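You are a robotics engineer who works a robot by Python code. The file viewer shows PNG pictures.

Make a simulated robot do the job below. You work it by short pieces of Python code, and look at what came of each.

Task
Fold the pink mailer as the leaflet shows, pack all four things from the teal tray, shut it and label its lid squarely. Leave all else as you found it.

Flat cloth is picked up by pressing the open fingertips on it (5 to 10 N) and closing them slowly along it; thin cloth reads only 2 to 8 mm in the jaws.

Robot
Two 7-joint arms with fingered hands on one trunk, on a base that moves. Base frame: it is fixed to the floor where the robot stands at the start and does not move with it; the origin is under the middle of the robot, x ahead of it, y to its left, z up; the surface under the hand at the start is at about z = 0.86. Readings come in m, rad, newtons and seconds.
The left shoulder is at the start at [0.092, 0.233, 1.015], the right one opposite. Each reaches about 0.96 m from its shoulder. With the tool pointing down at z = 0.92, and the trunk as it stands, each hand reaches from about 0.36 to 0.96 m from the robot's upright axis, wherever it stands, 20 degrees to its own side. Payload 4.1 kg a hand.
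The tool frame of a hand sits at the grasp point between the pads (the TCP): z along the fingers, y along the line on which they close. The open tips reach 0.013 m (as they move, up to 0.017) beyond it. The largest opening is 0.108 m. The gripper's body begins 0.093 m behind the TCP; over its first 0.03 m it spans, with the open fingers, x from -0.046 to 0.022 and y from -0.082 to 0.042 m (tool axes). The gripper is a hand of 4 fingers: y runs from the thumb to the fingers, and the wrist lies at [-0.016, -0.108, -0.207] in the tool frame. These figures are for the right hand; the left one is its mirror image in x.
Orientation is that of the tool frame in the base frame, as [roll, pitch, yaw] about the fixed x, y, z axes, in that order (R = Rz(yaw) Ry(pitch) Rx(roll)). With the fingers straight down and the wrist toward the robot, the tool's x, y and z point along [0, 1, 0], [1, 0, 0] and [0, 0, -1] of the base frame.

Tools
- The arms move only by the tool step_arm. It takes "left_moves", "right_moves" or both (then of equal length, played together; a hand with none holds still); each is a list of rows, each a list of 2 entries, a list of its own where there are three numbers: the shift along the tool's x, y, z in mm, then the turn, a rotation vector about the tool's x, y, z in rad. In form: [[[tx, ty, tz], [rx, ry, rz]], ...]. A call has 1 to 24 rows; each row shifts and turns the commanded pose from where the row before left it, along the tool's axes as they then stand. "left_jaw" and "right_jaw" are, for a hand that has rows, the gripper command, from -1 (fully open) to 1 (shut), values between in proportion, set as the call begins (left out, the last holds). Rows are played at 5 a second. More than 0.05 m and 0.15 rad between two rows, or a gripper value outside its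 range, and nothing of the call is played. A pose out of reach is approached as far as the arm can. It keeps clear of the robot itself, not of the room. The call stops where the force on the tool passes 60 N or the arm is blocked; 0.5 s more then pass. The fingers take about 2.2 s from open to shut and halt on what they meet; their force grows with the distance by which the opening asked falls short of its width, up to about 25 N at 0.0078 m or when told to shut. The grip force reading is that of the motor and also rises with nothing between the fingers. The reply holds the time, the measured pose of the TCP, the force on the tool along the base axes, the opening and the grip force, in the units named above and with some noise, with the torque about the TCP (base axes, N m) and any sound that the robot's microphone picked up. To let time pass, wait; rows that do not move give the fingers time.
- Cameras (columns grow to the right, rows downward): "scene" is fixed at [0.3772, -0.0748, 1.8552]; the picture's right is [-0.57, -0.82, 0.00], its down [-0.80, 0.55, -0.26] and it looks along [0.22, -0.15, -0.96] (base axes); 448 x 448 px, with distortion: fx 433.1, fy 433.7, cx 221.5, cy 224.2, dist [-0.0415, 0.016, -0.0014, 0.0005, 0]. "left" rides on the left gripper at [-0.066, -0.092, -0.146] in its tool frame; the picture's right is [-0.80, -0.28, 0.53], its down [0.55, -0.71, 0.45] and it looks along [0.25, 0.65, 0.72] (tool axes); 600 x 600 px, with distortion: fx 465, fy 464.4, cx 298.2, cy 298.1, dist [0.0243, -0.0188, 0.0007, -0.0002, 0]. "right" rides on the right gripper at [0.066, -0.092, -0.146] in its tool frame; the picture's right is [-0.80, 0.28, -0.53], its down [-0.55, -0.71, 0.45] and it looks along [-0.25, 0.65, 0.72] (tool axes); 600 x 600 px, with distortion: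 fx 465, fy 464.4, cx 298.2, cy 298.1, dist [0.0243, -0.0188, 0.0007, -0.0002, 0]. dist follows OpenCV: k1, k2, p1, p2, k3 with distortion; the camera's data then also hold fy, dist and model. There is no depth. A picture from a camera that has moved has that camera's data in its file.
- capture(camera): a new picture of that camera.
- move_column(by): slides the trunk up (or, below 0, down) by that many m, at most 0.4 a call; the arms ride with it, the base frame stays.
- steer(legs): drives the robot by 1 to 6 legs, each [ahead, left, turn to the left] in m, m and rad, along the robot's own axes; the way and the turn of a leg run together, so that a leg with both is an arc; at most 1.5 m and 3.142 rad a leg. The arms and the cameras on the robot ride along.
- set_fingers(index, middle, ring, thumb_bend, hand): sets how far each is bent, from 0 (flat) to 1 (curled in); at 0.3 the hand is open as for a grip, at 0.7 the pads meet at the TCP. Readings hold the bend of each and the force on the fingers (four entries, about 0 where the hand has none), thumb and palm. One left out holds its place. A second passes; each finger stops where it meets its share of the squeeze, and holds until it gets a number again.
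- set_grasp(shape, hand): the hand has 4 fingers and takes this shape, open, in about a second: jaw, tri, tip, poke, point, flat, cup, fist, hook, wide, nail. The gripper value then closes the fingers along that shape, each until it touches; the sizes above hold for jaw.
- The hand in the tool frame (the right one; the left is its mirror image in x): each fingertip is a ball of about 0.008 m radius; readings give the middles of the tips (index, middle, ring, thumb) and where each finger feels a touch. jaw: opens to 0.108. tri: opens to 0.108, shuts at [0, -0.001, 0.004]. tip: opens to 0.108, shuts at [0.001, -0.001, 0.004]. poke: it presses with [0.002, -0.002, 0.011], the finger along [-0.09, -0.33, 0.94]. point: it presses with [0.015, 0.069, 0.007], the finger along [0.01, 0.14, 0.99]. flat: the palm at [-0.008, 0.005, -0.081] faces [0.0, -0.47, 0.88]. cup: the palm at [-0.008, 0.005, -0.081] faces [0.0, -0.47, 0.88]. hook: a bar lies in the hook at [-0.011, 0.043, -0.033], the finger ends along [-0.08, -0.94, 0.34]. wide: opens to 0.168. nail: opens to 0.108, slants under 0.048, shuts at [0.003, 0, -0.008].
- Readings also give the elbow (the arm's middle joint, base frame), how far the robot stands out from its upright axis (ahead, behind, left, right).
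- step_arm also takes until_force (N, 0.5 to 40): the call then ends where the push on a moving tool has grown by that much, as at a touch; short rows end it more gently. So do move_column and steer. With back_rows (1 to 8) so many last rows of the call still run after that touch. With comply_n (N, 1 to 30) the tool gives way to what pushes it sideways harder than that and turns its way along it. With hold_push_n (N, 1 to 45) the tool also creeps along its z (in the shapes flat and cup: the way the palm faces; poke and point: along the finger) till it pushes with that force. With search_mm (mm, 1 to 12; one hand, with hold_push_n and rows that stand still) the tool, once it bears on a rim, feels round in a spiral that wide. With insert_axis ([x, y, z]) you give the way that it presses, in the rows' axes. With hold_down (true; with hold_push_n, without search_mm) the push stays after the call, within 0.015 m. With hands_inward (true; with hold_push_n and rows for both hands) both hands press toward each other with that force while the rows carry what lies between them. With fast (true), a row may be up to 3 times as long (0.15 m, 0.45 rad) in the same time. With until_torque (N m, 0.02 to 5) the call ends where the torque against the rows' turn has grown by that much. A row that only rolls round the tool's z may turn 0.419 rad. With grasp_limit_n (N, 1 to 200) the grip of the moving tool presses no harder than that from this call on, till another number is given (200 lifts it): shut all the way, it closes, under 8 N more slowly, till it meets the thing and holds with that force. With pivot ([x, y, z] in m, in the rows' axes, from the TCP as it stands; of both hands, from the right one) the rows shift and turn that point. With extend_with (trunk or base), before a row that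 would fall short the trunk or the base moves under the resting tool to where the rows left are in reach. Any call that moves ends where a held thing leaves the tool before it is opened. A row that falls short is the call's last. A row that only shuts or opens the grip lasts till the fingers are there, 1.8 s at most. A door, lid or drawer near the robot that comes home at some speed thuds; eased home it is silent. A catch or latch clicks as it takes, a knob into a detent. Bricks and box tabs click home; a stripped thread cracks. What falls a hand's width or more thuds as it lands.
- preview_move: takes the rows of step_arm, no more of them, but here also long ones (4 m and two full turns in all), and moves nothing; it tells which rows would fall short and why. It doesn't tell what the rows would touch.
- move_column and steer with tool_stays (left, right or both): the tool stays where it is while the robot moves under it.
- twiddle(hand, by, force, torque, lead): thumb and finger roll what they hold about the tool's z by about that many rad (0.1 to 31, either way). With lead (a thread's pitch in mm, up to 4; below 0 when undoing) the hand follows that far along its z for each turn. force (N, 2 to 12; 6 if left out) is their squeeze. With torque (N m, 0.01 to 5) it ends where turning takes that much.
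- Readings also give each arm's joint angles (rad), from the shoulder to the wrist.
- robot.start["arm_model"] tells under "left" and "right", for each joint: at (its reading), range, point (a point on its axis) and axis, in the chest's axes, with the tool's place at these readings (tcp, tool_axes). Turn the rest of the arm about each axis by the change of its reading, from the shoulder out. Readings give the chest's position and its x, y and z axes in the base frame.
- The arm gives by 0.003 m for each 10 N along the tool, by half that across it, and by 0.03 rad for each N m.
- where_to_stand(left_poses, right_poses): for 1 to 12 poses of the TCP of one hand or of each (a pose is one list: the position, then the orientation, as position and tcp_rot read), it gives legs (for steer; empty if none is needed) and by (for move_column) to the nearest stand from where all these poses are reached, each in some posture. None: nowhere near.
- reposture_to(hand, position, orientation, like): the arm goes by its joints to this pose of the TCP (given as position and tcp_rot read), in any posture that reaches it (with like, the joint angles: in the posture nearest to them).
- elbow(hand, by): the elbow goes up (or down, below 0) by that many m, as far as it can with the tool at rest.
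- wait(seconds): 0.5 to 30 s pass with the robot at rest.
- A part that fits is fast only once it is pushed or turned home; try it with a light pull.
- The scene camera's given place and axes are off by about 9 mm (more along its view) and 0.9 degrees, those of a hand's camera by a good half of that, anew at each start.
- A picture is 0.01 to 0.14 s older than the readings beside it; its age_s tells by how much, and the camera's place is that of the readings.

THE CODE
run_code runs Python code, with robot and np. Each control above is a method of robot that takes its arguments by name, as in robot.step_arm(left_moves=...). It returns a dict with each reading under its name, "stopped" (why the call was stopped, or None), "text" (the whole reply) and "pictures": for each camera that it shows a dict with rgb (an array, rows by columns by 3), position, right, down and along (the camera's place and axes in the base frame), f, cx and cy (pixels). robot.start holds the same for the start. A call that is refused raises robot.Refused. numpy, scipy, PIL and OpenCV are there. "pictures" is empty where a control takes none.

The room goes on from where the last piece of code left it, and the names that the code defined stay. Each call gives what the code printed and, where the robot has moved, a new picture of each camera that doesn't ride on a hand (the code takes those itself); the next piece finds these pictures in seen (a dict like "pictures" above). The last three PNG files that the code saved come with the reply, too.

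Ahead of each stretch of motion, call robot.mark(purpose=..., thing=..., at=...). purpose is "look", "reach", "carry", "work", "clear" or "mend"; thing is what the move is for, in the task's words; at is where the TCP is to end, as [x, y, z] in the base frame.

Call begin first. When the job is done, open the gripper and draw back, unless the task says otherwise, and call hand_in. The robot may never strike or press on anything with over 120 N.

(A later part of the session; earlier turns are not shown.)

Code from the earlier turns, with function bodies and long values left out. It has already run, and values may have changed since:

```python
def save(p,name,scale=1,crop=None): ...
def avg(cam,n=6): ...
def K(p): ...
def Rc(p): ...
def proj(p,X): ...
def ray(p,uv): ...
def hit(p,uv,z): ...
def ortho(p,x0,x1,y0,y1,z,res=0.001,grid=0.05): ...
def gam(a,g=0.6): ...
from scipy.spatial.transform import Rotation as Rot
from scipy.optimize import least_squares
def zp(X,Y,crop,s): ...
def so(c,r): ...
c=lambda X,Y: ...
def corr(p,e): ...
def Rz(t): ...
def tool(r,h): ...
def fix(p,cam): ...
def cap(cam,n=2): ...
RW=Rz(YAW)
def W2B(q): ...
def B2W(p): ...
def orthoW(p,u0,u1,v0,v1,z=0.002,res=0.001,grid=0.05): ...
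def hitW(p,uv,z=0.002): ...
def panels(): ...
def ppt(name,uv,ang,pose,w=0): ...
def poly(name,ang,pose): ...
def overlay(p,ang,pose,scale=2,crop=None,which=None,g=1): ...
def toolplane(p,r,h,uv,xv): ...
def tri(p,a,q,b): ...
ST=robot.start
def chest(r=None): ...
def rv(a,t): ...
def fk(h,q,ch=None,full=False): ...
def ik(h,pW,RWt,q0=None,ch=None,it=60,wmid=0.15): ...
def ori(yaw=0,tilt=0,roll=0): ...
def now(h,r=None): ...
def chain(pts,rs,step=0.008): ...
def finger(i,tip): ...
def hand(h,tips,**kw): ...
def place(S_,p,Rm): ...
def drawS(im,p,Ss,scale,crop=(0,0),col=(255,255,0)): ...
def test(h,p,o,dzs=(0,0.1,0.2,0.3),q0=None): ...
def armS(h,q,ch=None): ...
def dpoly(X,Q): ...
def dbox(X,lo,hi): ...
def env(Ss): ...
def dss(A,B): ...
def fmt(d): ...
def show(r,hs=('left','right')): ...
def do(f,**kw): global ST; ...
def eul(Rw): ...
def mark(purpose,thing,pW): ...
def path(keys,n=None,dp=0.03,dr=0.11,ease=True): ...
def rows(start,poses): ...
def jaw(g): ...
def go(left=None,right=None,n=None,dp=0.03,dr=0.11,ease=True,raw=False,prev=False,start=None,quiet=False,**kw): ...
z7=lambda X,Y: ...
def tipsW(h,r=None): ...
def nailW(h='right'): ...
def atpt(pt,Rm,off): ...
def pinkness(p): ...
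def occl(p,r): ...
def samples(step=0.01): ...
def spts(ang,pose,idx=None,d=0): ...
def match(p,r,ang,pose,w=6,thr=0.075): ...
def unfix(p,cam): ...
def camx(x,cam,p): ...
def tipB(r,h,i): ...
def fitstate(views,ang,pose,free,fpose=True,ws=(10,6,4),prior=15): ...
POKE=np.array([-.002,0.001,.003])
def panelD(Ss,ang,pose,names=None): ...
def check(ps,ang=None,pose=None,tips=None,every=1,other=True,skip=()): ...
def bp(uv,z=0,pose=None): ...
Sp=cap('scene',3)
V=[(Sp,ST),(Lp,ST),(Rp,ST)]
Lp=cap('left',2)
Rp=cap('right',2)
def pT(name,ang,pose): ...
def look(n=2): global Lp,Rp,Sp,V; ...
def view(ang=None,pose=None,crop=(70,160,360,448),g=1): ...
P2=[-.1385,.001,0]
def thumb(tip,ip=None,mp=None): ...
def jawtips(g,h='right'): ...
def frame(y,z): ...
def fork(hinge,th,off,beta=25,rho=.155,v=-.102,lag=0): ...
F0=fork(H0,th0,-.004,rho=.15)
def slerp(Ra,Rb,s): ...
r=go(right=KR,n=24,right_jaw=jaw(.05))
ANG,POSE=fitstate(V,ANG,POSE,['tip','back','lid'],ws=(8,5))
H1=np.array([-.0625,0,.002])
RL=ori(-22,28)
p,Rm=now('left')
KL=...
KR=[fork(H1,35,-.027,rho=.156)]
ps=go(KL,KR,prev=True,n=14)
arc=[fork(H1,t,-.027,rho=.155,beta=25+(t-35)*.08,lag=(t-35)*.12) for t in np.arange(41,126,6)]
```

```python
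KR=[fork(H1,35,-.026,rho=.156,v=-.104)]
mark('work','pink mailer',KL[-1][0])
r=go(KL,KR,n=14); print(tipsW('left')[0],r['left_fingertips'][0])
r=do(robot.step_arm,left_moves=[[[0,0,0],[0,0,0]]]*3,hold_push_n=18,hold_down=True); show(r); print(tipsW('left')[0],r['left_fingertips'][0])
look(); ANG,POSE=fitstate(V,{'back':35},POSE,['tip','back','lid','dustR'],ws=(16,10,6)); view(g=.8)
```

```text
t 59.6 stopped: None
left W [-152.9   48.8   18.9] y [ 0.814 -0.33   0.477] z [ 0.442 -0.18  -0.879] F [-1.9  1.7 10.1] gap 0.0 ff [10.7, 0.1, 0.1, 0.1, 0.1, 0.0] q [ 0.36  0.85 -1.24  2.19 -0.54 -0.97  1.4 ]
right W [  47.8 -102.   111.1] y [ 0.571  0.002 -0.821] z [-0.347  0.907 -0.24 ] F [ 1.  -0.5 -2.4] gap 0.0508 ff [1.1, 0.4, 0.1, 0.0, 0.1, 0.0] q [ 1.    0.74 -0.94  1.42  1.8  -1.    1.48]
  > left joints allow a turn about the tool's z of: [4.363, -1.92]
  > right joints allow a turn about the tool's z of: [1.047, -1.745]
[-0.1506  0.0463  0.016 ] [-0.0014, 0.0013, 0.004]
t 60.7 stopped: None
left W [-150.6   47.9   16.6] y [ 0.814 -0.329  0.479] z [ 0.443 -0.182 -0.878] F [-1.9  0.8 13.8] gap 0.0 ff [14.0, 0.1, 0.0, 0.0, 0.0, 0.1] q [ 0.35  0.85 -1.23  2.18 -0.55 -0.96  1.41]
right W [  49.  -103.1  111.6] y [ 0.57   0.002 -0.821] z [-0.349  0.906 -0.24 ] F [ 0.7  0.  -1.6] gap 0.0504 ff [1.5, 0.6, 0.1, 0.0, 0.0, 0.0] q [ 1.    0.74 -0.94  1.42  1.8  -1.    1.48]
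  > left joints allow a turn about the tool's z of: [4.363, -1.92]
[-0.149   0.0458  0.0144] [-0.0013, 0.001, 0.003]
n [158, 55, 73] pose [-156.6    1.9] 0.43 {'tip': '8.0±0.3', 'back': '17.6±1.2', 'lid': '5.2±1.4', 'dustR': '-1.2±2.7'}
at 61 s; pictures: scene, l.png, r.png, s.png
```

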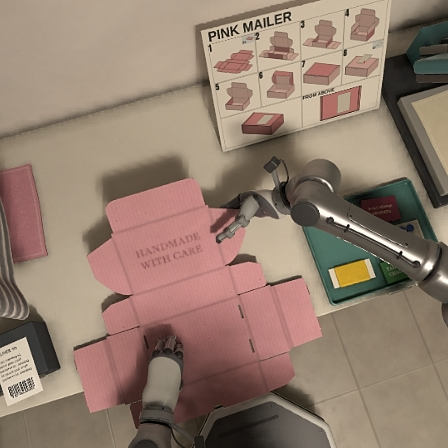

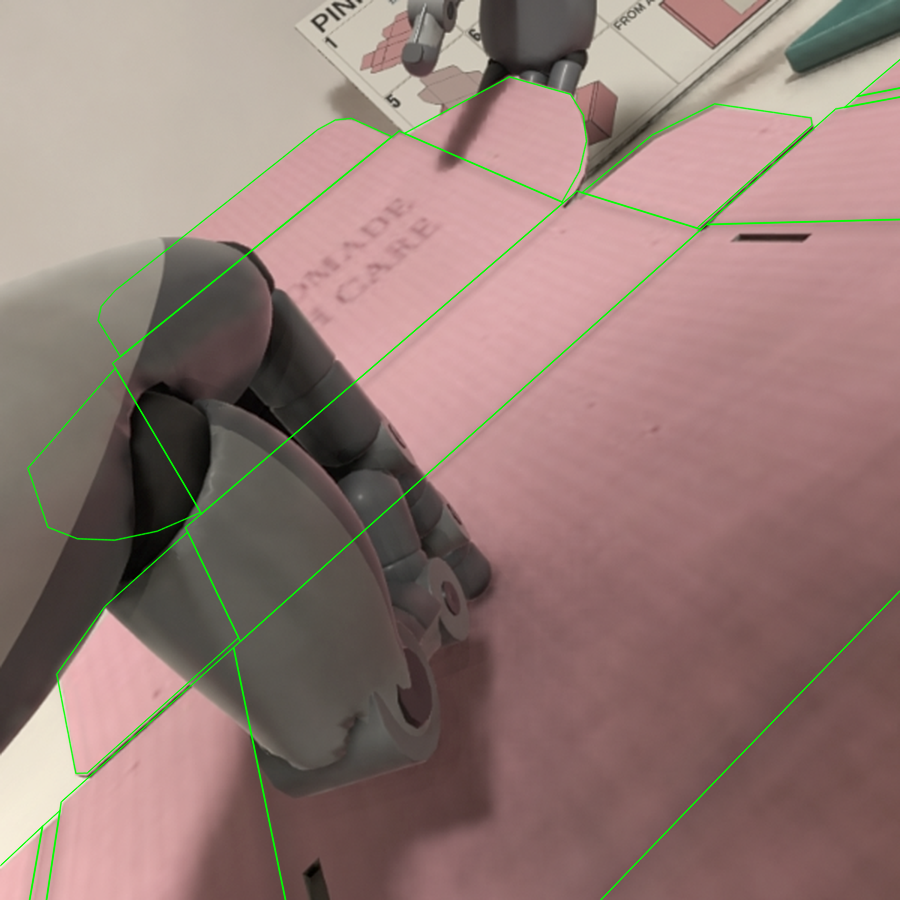

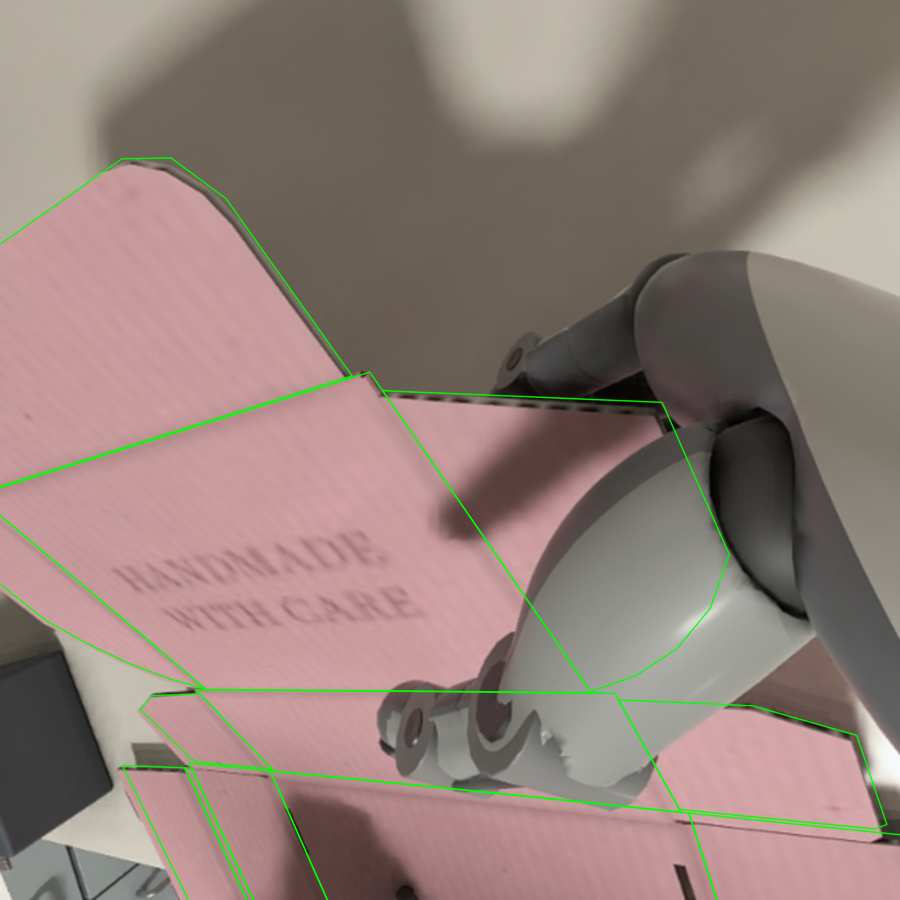

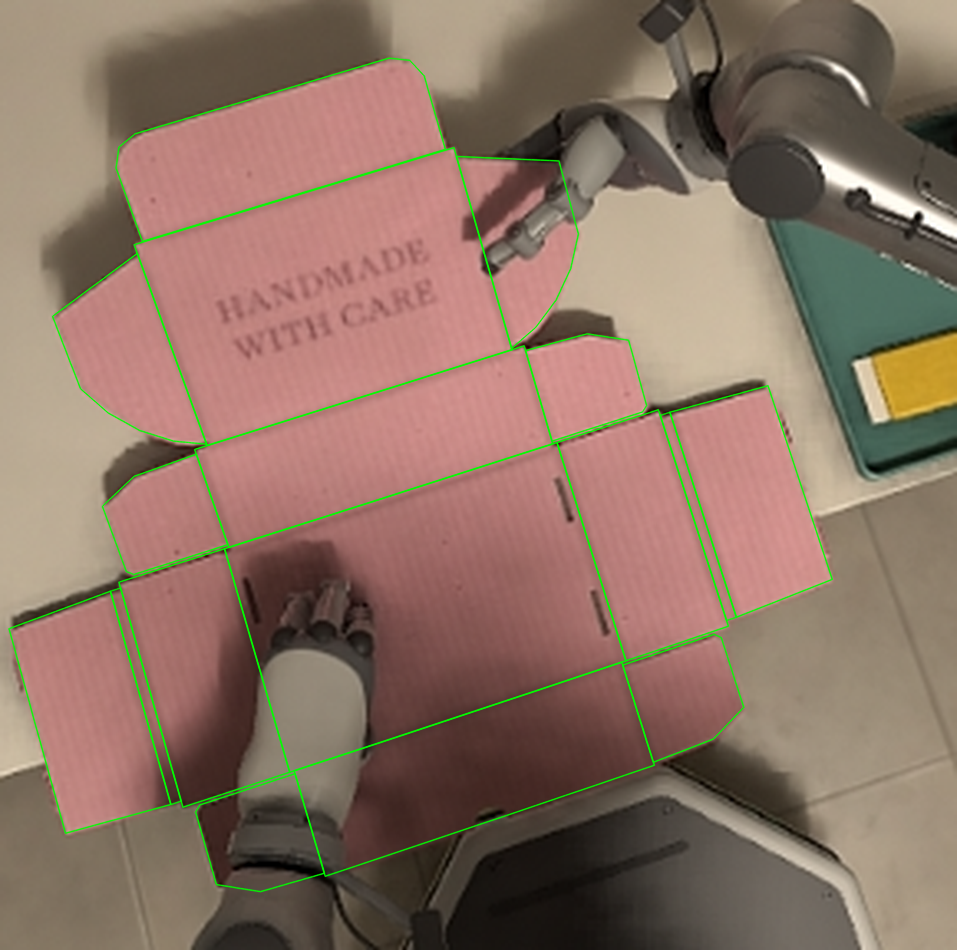

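```python
H1=np.array([POSE[0]+.076,0,.002]); p,Rm=now('right'); d=p-H1; print(np.hypot(d[0],d[2]),np.degrees(np.arctan2(d[2],d[0])))
def fk_(t,rho=.157): return fork(H1,t,-.026,rho=rho,v=-.104,beta=25+(t-35)*.08,lag=(t-35)*.12)
ths=[33,35,38,42,47,52,58,64,70,76,82,88,93,97,100,102,102,102]
arc=[fk_(t,.157+.009*max(0,1-(t-33)/25)) for t in ths]
mark('work','pink mailer',arc[-1][0])
r=go(right=arc,raw=True); show(r,('left',)); print(tipsW('left')[0])
look(); ANG,POSE=fitstate(V,{'back':97,'lid':6},POSE,['tip','back','lid','dustR'],ws=(16,10,6)); view(g=.8)
```

```text
0.16974810816048774 40.21537098740646
t 64.9 stopped: None
right W [-138.5 -102.3  152.3] y [ 0.998 -0.004  0.069] z [ 0.039  0.862 -0.505] F [ 0.4 -1.3  1.1] gap 0.0491 ff [0.0, 0.0, 1.5, 0.0, 0.0, 0.0] q [ 0.34  0.88 -0.85  2.34  0.22 -0.65  1.83]
  > right joints allow a turn about the tool's z of: [1.745, -6.283]
t 64.9 stopped: None
left W [-150.3   47.7   12.4] y [ 0.813 -0.328  0.481] z [ 0.444 -0.185 -0.877] F [-1.4  0.9 17.4] gap 0.0 ff [17.8, 0.1, 0.0, 0.0, 0.0, 0.0] q [ 0.35  0.84 -1.23  2.16 -0.55 -0.94  1.42]
  > right joints allow a turn about the tool's z of: [1.745, -6.283]
[-0.1491  0.0436  0.0107]
n [208, 23, 14] pose [-159.1    2.3] -0.22 {'tip': '-0.2±0.3', 'back': '94.7±0.4', 'lid': '0.8±0.6', 'dustR': '4.6±17.3'}
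at 65 s; pictures: scene, l.png, r.png, s.png
```

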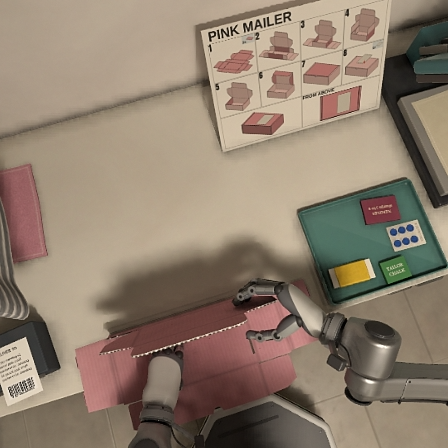

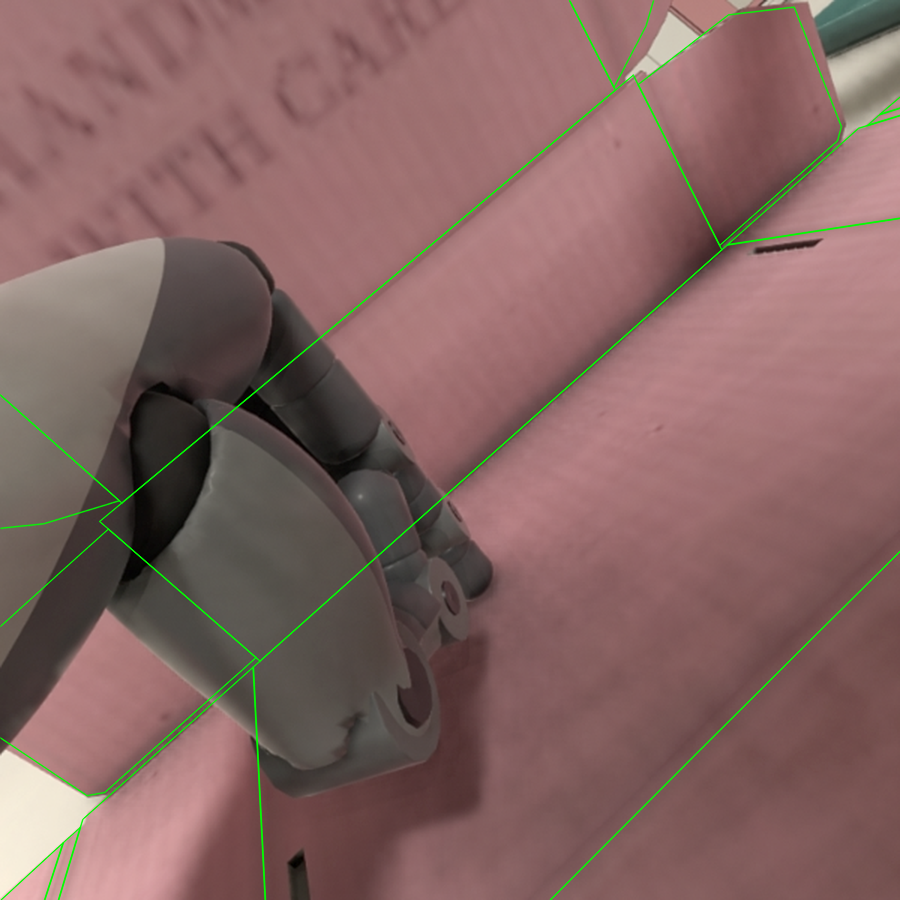

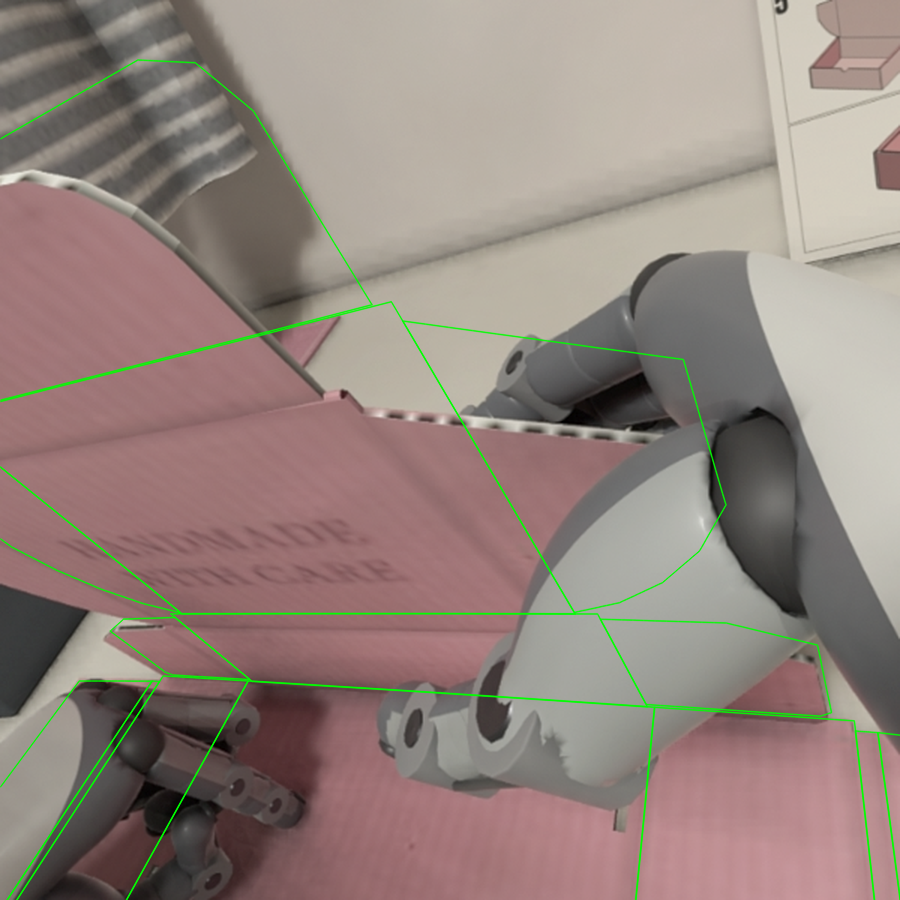

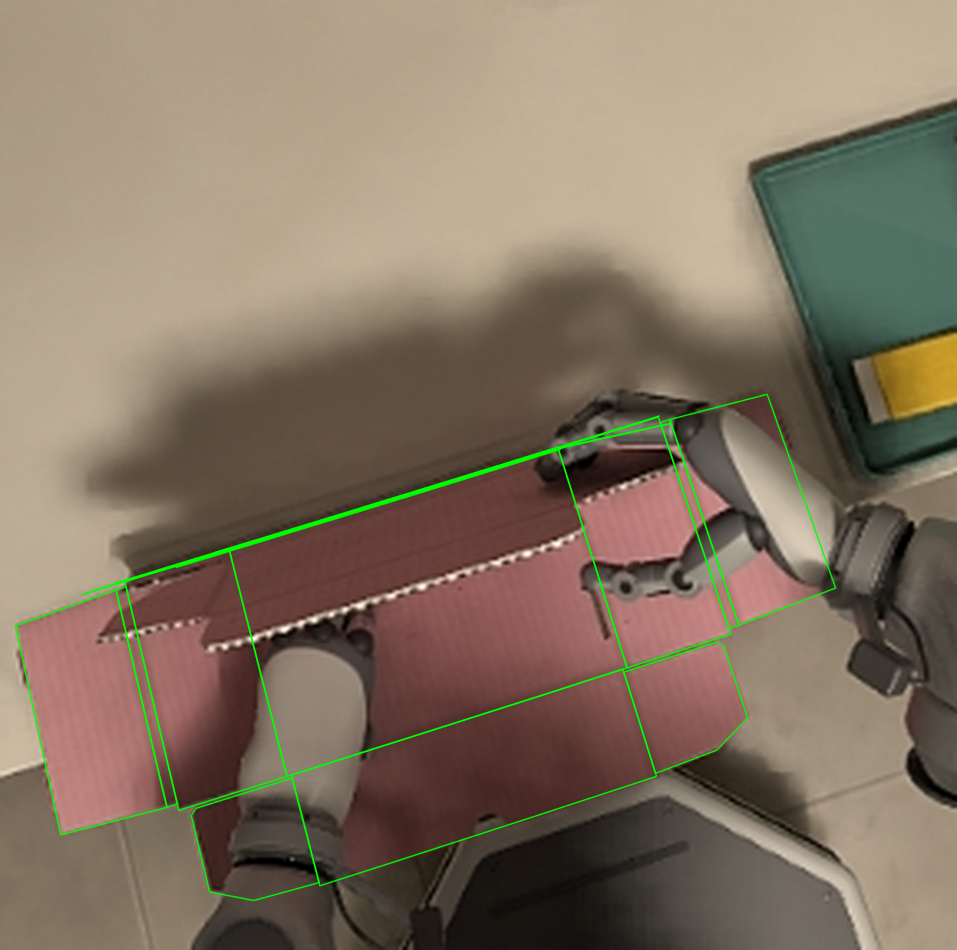

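```python
def fitpts(obs,ang,pose,free,fpose=False,prior=30):
    "obs: (picture, panel, flat uv, pixel)"
    ang=dict(ang); x0=np.r_[pose,[ang.get(n,0) for n in free]]
    def un(x): a=dict(ang); a.update(zip(free,x[3:])); return a,x[:3]
    def res(x): return np.r_[np.concatenate([(proj(p,W2B(ppt(n,uv,*un(x))))[0]-px)/(0.7 if p['rgb'].shape[0]<500 else 3) for p,n,uv,px in obs]),(x[3:]-x0[3:])/prior,(x[:3]-x0[:3])/(np.array([.01,.01,.05]) if fpose else 1e-5)]
    s=least_squares(res,x0,loss='soft_l1',x_scale=np.r_[.001,.001,.01,np.ones(len(free))]); a,ps=un(s.x)
    print('res',s.fun[:2*len(obs)].round(1),'pose',(ps[:2]*1e3).round(1),np.degrees(ps[2]).round(2),{n:round(a[n],1) for n in free}); return a,list(ps)
sp=lambda X,Y: zp(X,Y,(70,160),3.3); hp=lambda X,Y: zp(X,Y,(0,0),1.5)
a,_=fitpts([(Rp,'lid',(.2925,-.1055),hp(343,398)),(Rp,'back',(.148,.114),hp(168,628)),(Sp,'dustL',(.2629,.169),sp(100,640)),(Sp,'tuck',(.354,.094),sp(207,649)),(Sp,'tuck',(.354,-.094),sp(581,536))],{'back':100,'lid':5},POSE,['back','lid','tuck'])
ANG,POSE=fitstate(V,a,POSE,['back','lid','tuck'],ws=(5,4))
H1=np.array([POSE[0]+.076,0,.002])
arc=[fk_(t) for t in(100,96,92,88,85,83,83,83)]
mark('clear','pink mailer',arc[-1][0])
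r=go(right=arc,raw=True)
look(); save(Sp,'s.png',3.3,(70,160,360,448)); save(Rp,'r.png',1.5); save(Lp,'l.png',1.5)
```

```text
res [ 1.2 -0.1 -1.1 -0.7 -2.   1.3 -0.1  0.6 -2.4 -0.2] pose [-159.1    2.3] -0.22 {'back': np.float64(100.0), 'lid': np.float64(5.6), 'tuck': np.float64(-1.0)}
n [128, 24, 29] pose [-159.1    1.9] -0.25 {'back': '101.2±0.6', 'lid': '4.0±1.0', 'tuck': '1.2±1.4'}
t 67.8 stopped: None
right W [ -91.6 -104.2  158.4] y [ 0.976  0.001 -0.22 ] z [-0.107  0.875 -0.472] F [ 0.8 -0.9  1.4] gap 0.0491 ff [0.0, 0.1, 0.9, 0.1, 0.1, 0.1] q [ 0.6   0.98 -0.92  2.24  0.66 -0.66  1.91]
  > right joints allow a turn about the tool's z of: [2.618, -6.283]
at 68 s; pictures: scene, s.png, r.png, l.png
```

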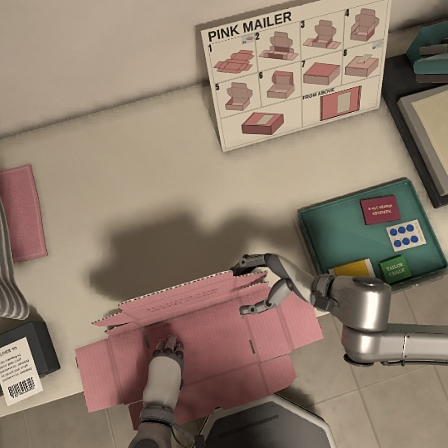

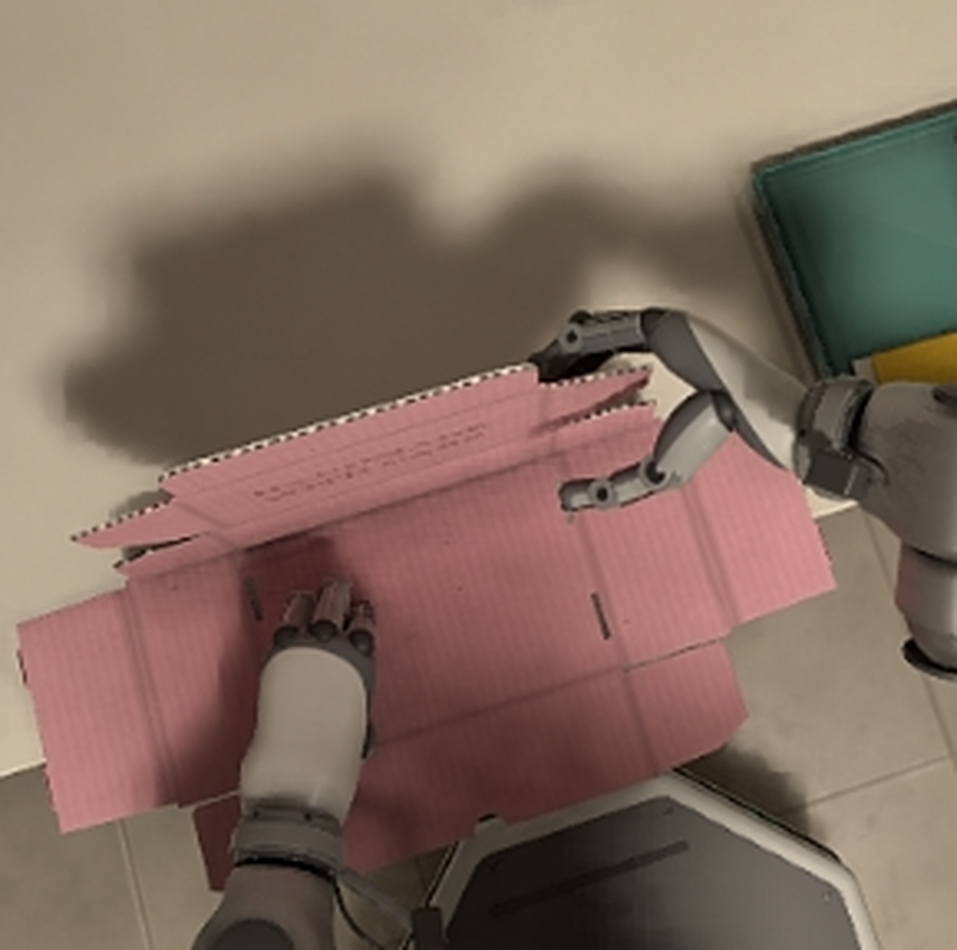

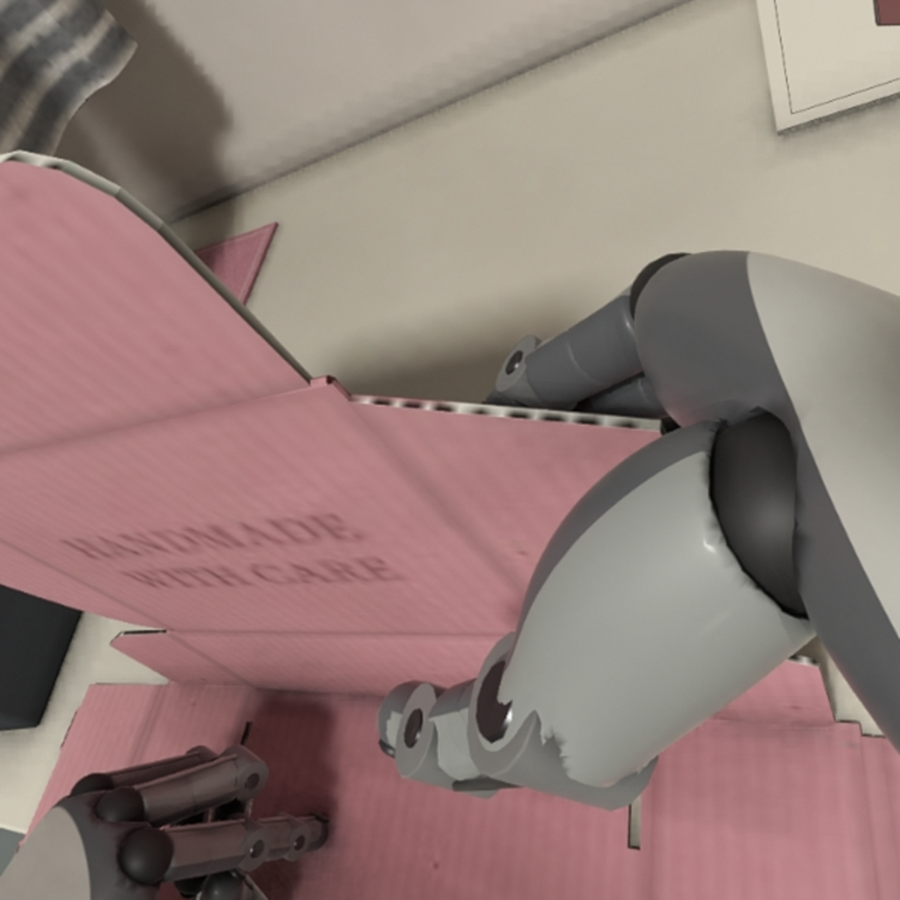

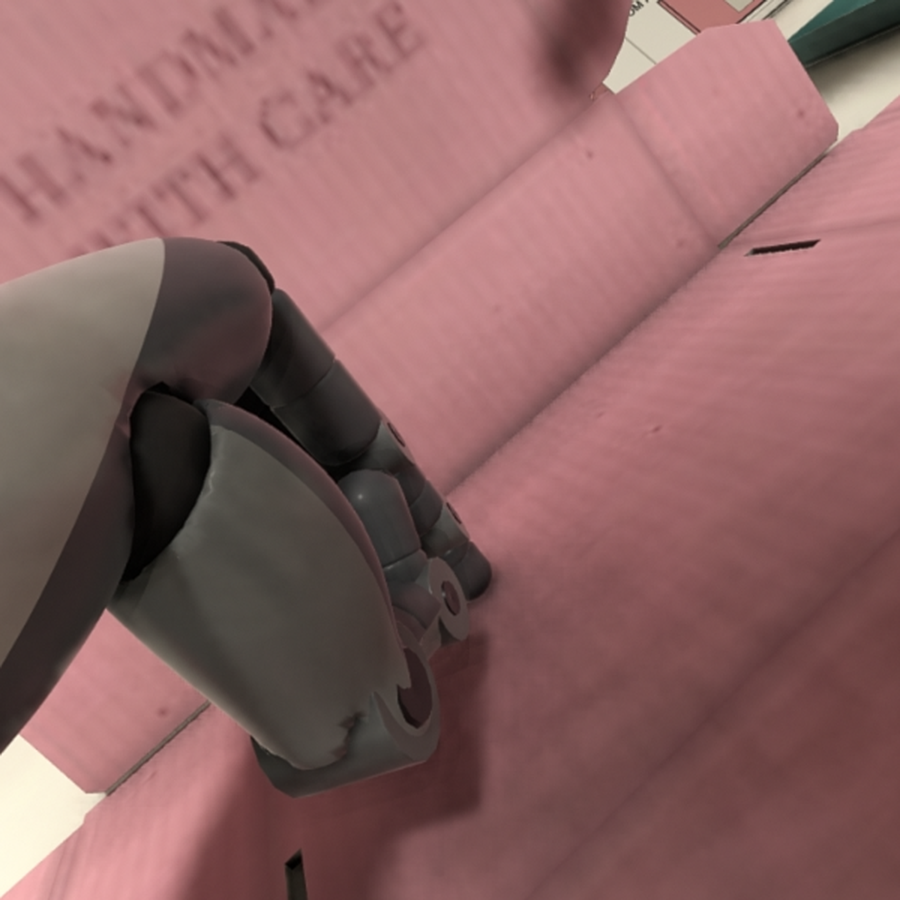

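```python
H2=np.array([-.054,0,.002])
arc=[]
for t,s in zip((80,75,70,65,60,56,53,51,50),(0,0,.1,.25,.45,.65,.85,.96,1)):
    H1=np.array([POSE[0]+.076,0,.002])*(1-s)+H2*s; arc.append(fk_(t,.157+.018*s))
mark('clear','pink mailer',arc[-1][0])
r=go(right=arc,raw=True)
look(); a,_=fitstate(V,{'back':57,'lid':2},POSE,['back','lid'],ws=(20,14,8,5)); view(a,g=.8)
```

```text
t 70.1 stopped: None
right W [  40.2 -102.5  153.8] y [ 0.747  0.001 -0.665] z [-0.293  0.899 -0.327] F [ 0.6  0.2 -0.2] gap 0.0491 ff [0.3, 0.0, 0.0, 0.0, 0.0, 0.0] q [ 1.01  0.86 -1.    1.65  1.66 -0.82  1.53]
  > right joints allow a turn about the tool's z of: [1.571, -2.094]
n [98, 42, 53] pose [-159.5    1.4] -0.25 {'back': '61.3±0.4', 'lid': '-8.1±0.6'}
at 70 s; pictures: scene, l.png, r.png, s.png
```

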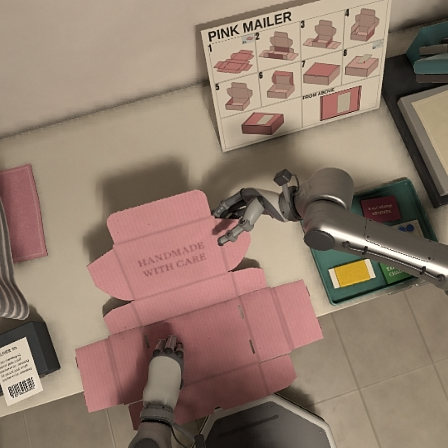

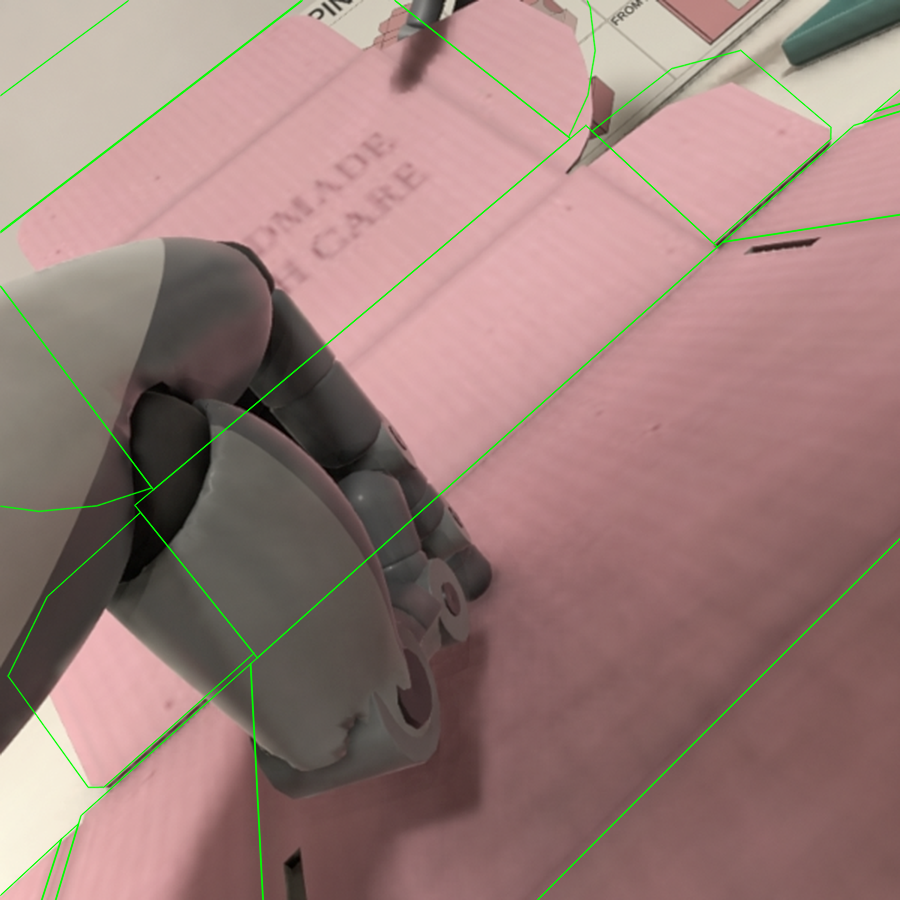

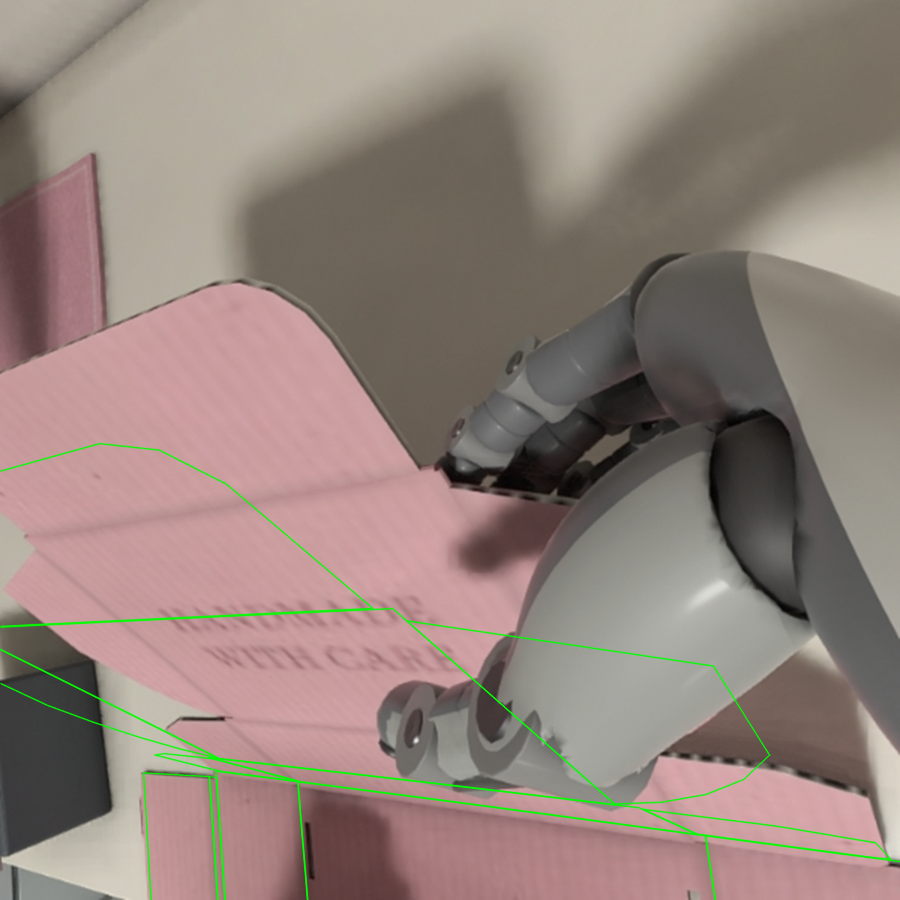

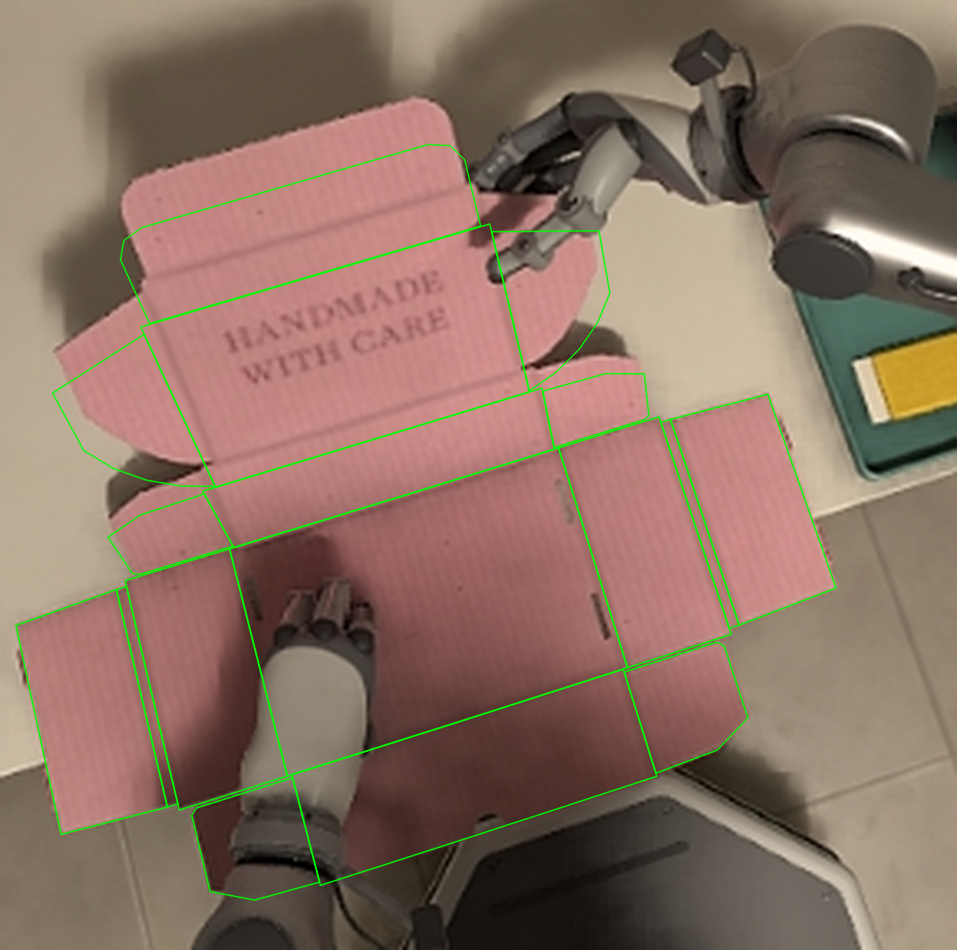

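```python
ANG,POSE=fitstate(V,{'back':42,'lid':1},POSE,['back','lid','tuck'],ws=(10,6,4)); print(tipsW('right'))
r=do(robot.wait,seconds=1); show(r)
print(fmt(panelD(place(hand('right',ST['right_fingertips'])[0],*now('right')),ANG,POSE,['lid','dustR','tuck'])))
```

```text
n [145, 54, 59] pose [-159.1    1.7] -0.24 {'back': '44.9±0.5', 'lid': '0.1±0.9', 'tuck': '-2.5±1.3'}
[[ 0.0677 -0.0933  0.1372]
 [ 0.0572 -0.1021  0.123 ]
 [ 0.0485 -0.1148  0.113 ]
 [ 0.013  -0.1012  0.1728]]
t 71.1 stopped: None
left W [-150.7   47.4   11.2] y [ 0.813 -0.33   0.479] z [ 0.443 -0.184 -0.878] F [-4.7  0.6 16.4] gap 0.0 ff [17.2, 0.0, 0.0, 0.0, 0.0, 0.1] q [ 0.35  0.84 -1.23  2.17 -0.55 -0.94  1.42]
right W [  40.  -102.9  154. ] y [ 0.743  0.005 -0.669] z [-0.297  0.898 -0.323] F [0.3 0.2 0.6] gap 0.0491 ff [0.3, 0.1, 0.1, 0.0, 0.0, 0.0] q [ 1.01  0.85 -0.99  1.65  1.67 -0.82  1.53]
lid 3 dustR 6 tuck 10
at 71 s; pictures: scene
```

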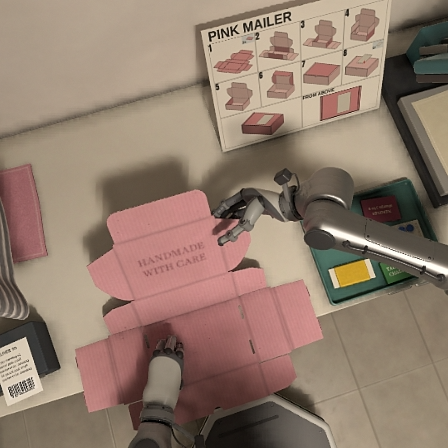

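```python
def cmd(h):
    "estimate of the commanded pose from the measured one and the force"
    p,Rm=now(h); F=np.array(ST[h+'_force'])@RW
    if np.linalg.norm(F)<2.5: return p,Rm
    f=Rm.T@F; return p-Rm@(f*[.00017,.00017,.00034]),Rm
RL1=ori(-22,28); RL2=ori(-30,24)
H1=H2; uc=POSE[0]+.076-.0026
KL=[atpt((-.146,.042,.015),RL1,POKE),atpt((uc-.012,.004,.0125),RL1,POKE),atpt((uc+.029,.002,.0125),RL1,POKE)]
KR=[fk_(42,.17),fk_(34,.168)]
mark('work','pink mailer',KL[-1][0])
pl=path([cmd('left')]+KL,14); pr=path([now('right')]+KR,9); pr+=[pr[-1]]*5
r=go(pl,pr,raw=True,start={'left':cmd('left')}); print(tipsW('left')[0])
KL=[atpt((-.07,.02,.026),RL1,POKE),atpt((-.12,.15,.04),RL2,POKE),atpt((-.122,.217,.016),RL2,POKE)]
look(); ANG,POSE=fitstate(V,{'back':34},[-.13,.0015,0],['back','lid'],ws=(12,8,5)); view(g=.8)
```

```text
t 75.1 stopped: None
left W [-58.9   6.2  11. ] y [ 0.821 -0.328  0.468] z [ 0.435 -0.172 -0.884] F [ 0.5 -0.8  6. ] gap 0.0 ff [6.3, 0.1, 0.0, 0.1, 0.0, 0.0] q [ 0.54  0.7  -1.22  1.96 -0.37 -0.92  1.37]
right W [  72.3 -105.5  117.6] y [ 0.562  0.    -0.827] z [-0.347  0.908 -0.235] F [ 0.3 -0.4 -0.2] gap 0.0491 ff [0.1, 0.0, 0.0, 0.0, 0.0, 0.0] q [ 1.06  0.71 -0.96  1.3   1.86 -1.03  1.42]
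  > left joints allow a turn about the tool's z of: [5.934, -1.92]
  > right joints allow a turn about the tool's z of: [0.873, -1.745]
[-0.0561  0.0028  0.009 ]
n [59, 13, 37] pose [-123.1    8.6] -2.54 {'back': '42.7±1.1', 'lid': '-11.7±1.5'}
at 75 s; pictures: scene, l.png, r.png, s.png
```

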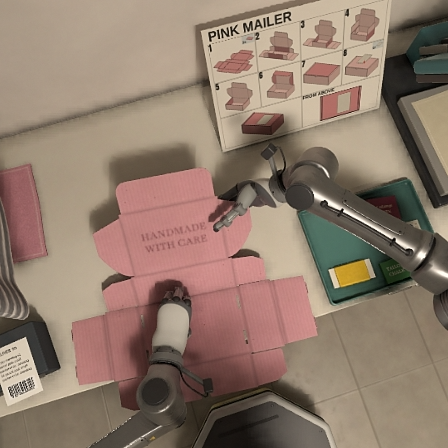

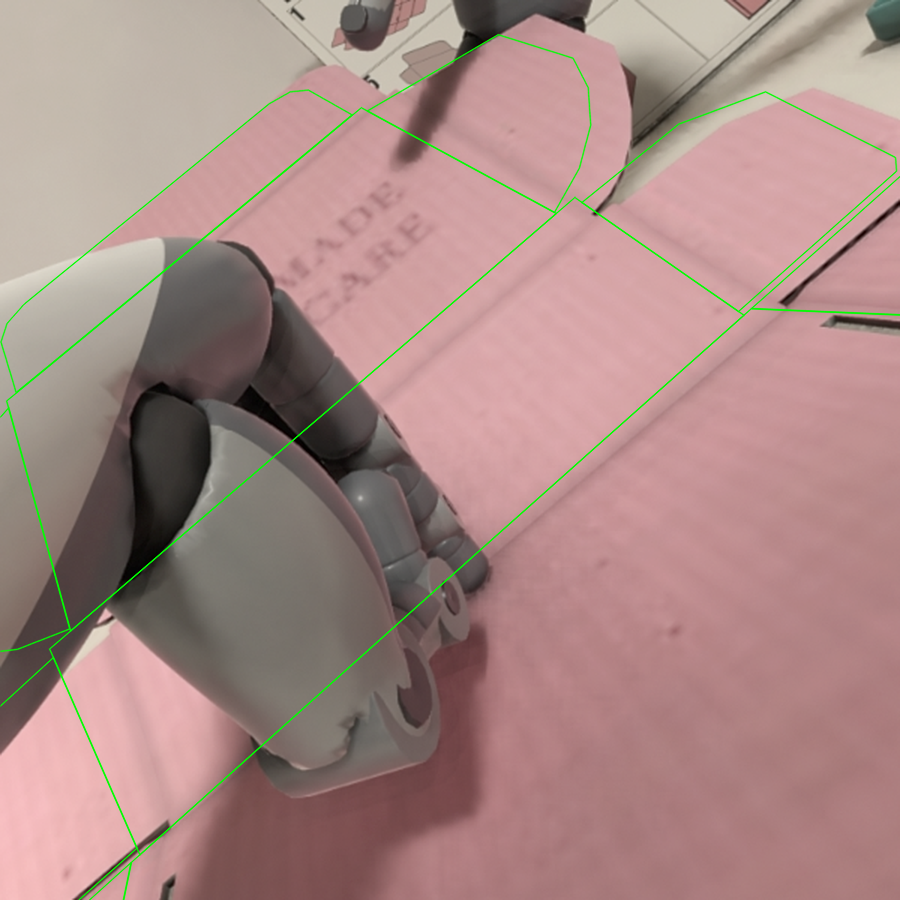

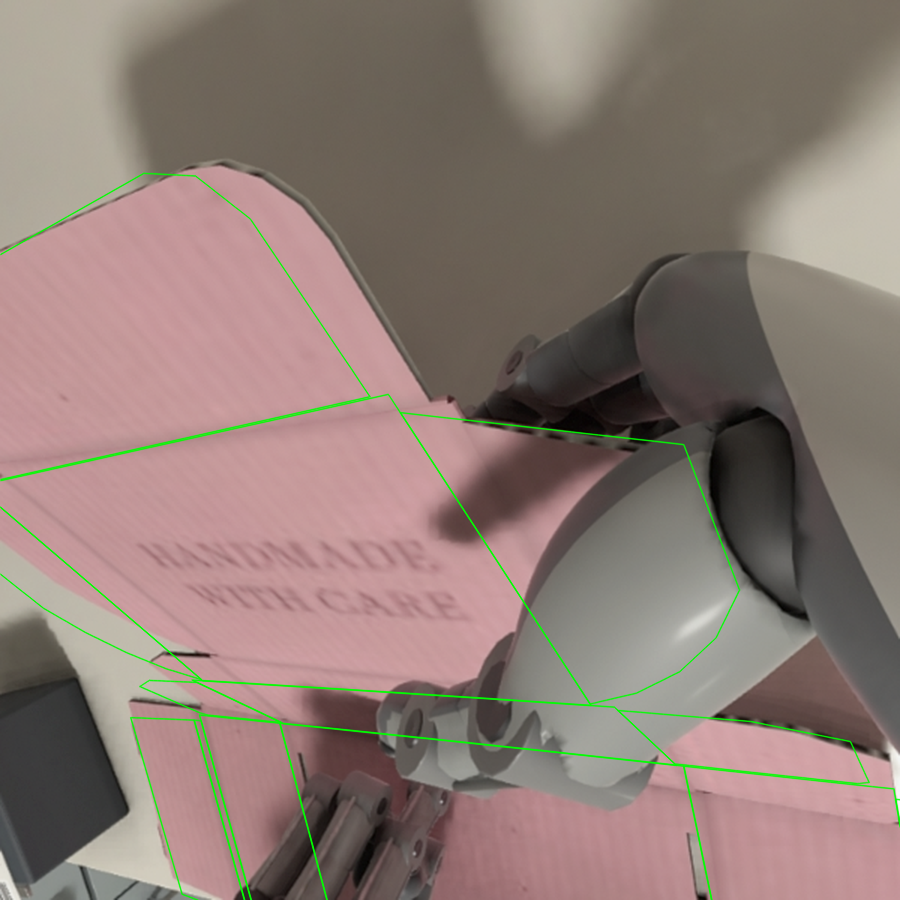

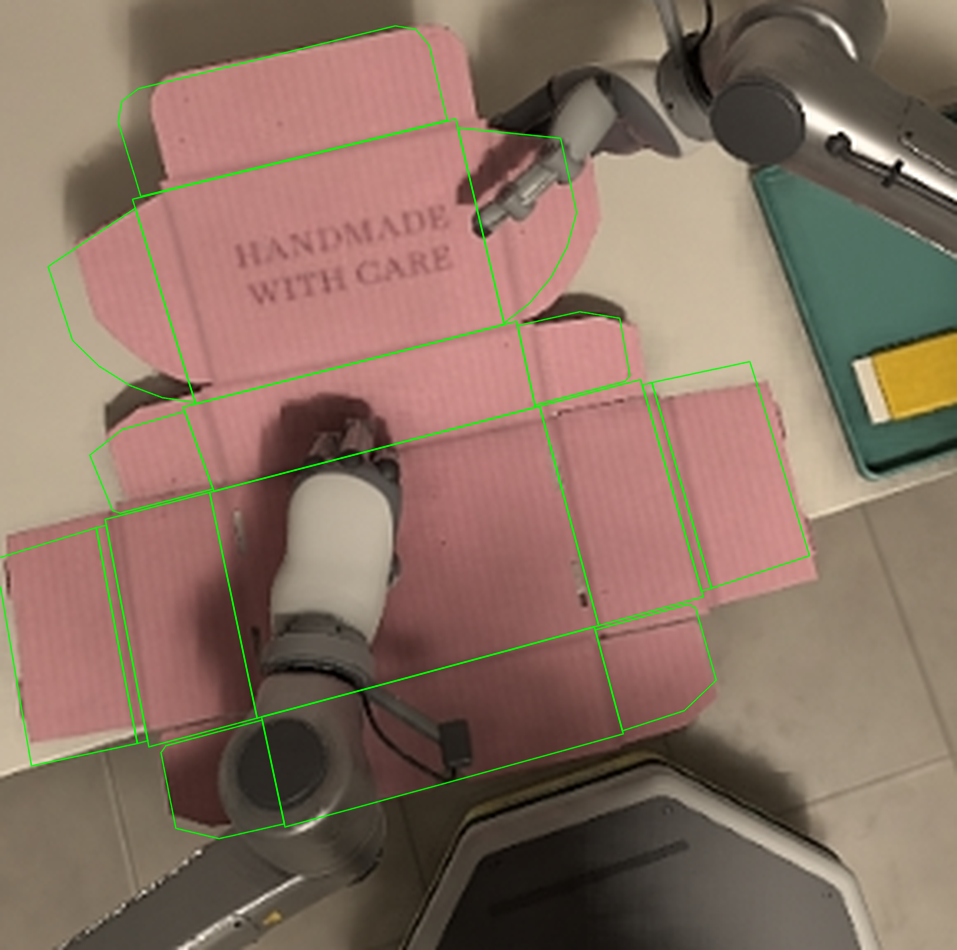

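```python
ANG,POSE=fitpts([(Sp,'innerL',(.0686,.2675),sp(8,535)),(Sp,'innerL',(-.0686,.2675),sp(29,742)),(Sp,'innerR',(.0686,-.2675),sp(766,380)),(Sp,'innerR',(-.0686,-.2675),sp(817,579)),(Sp,'dustL',(.2629,.169),sp(77,243)),(Rp,'lid',(.2925,-.1055),hp(450,400))],{'back':34},[-.128,0,-.08],['back'],True)
ANG,POSE=fitstate(V,ANG,POSE,['back','lid'],ws=(6,4)); view(g=.8)
print(fmt(panelD(place(hand('right',ST['right_fingertips'])[0],*now('right')),ANG,POSE,['lid','dustR','tuck'])))
```

```text
res [-1.4 -0.3  0.1  0.2  0.6 -0.1 -0.  -0.5 -1.6  0.3  1.8  0.2] pose [-123.9    3.7] -5.76 {'back': np.float64(34.6)}
n [149, 35, 38] pose [-124.1    4.2] -5.75 {'back': '32.9±0.6', 'lid': '1.0±0.8'}
lid -2 dustR -5 tuck 19
at 75 s; pictures: l.png, r.png, s.png
```

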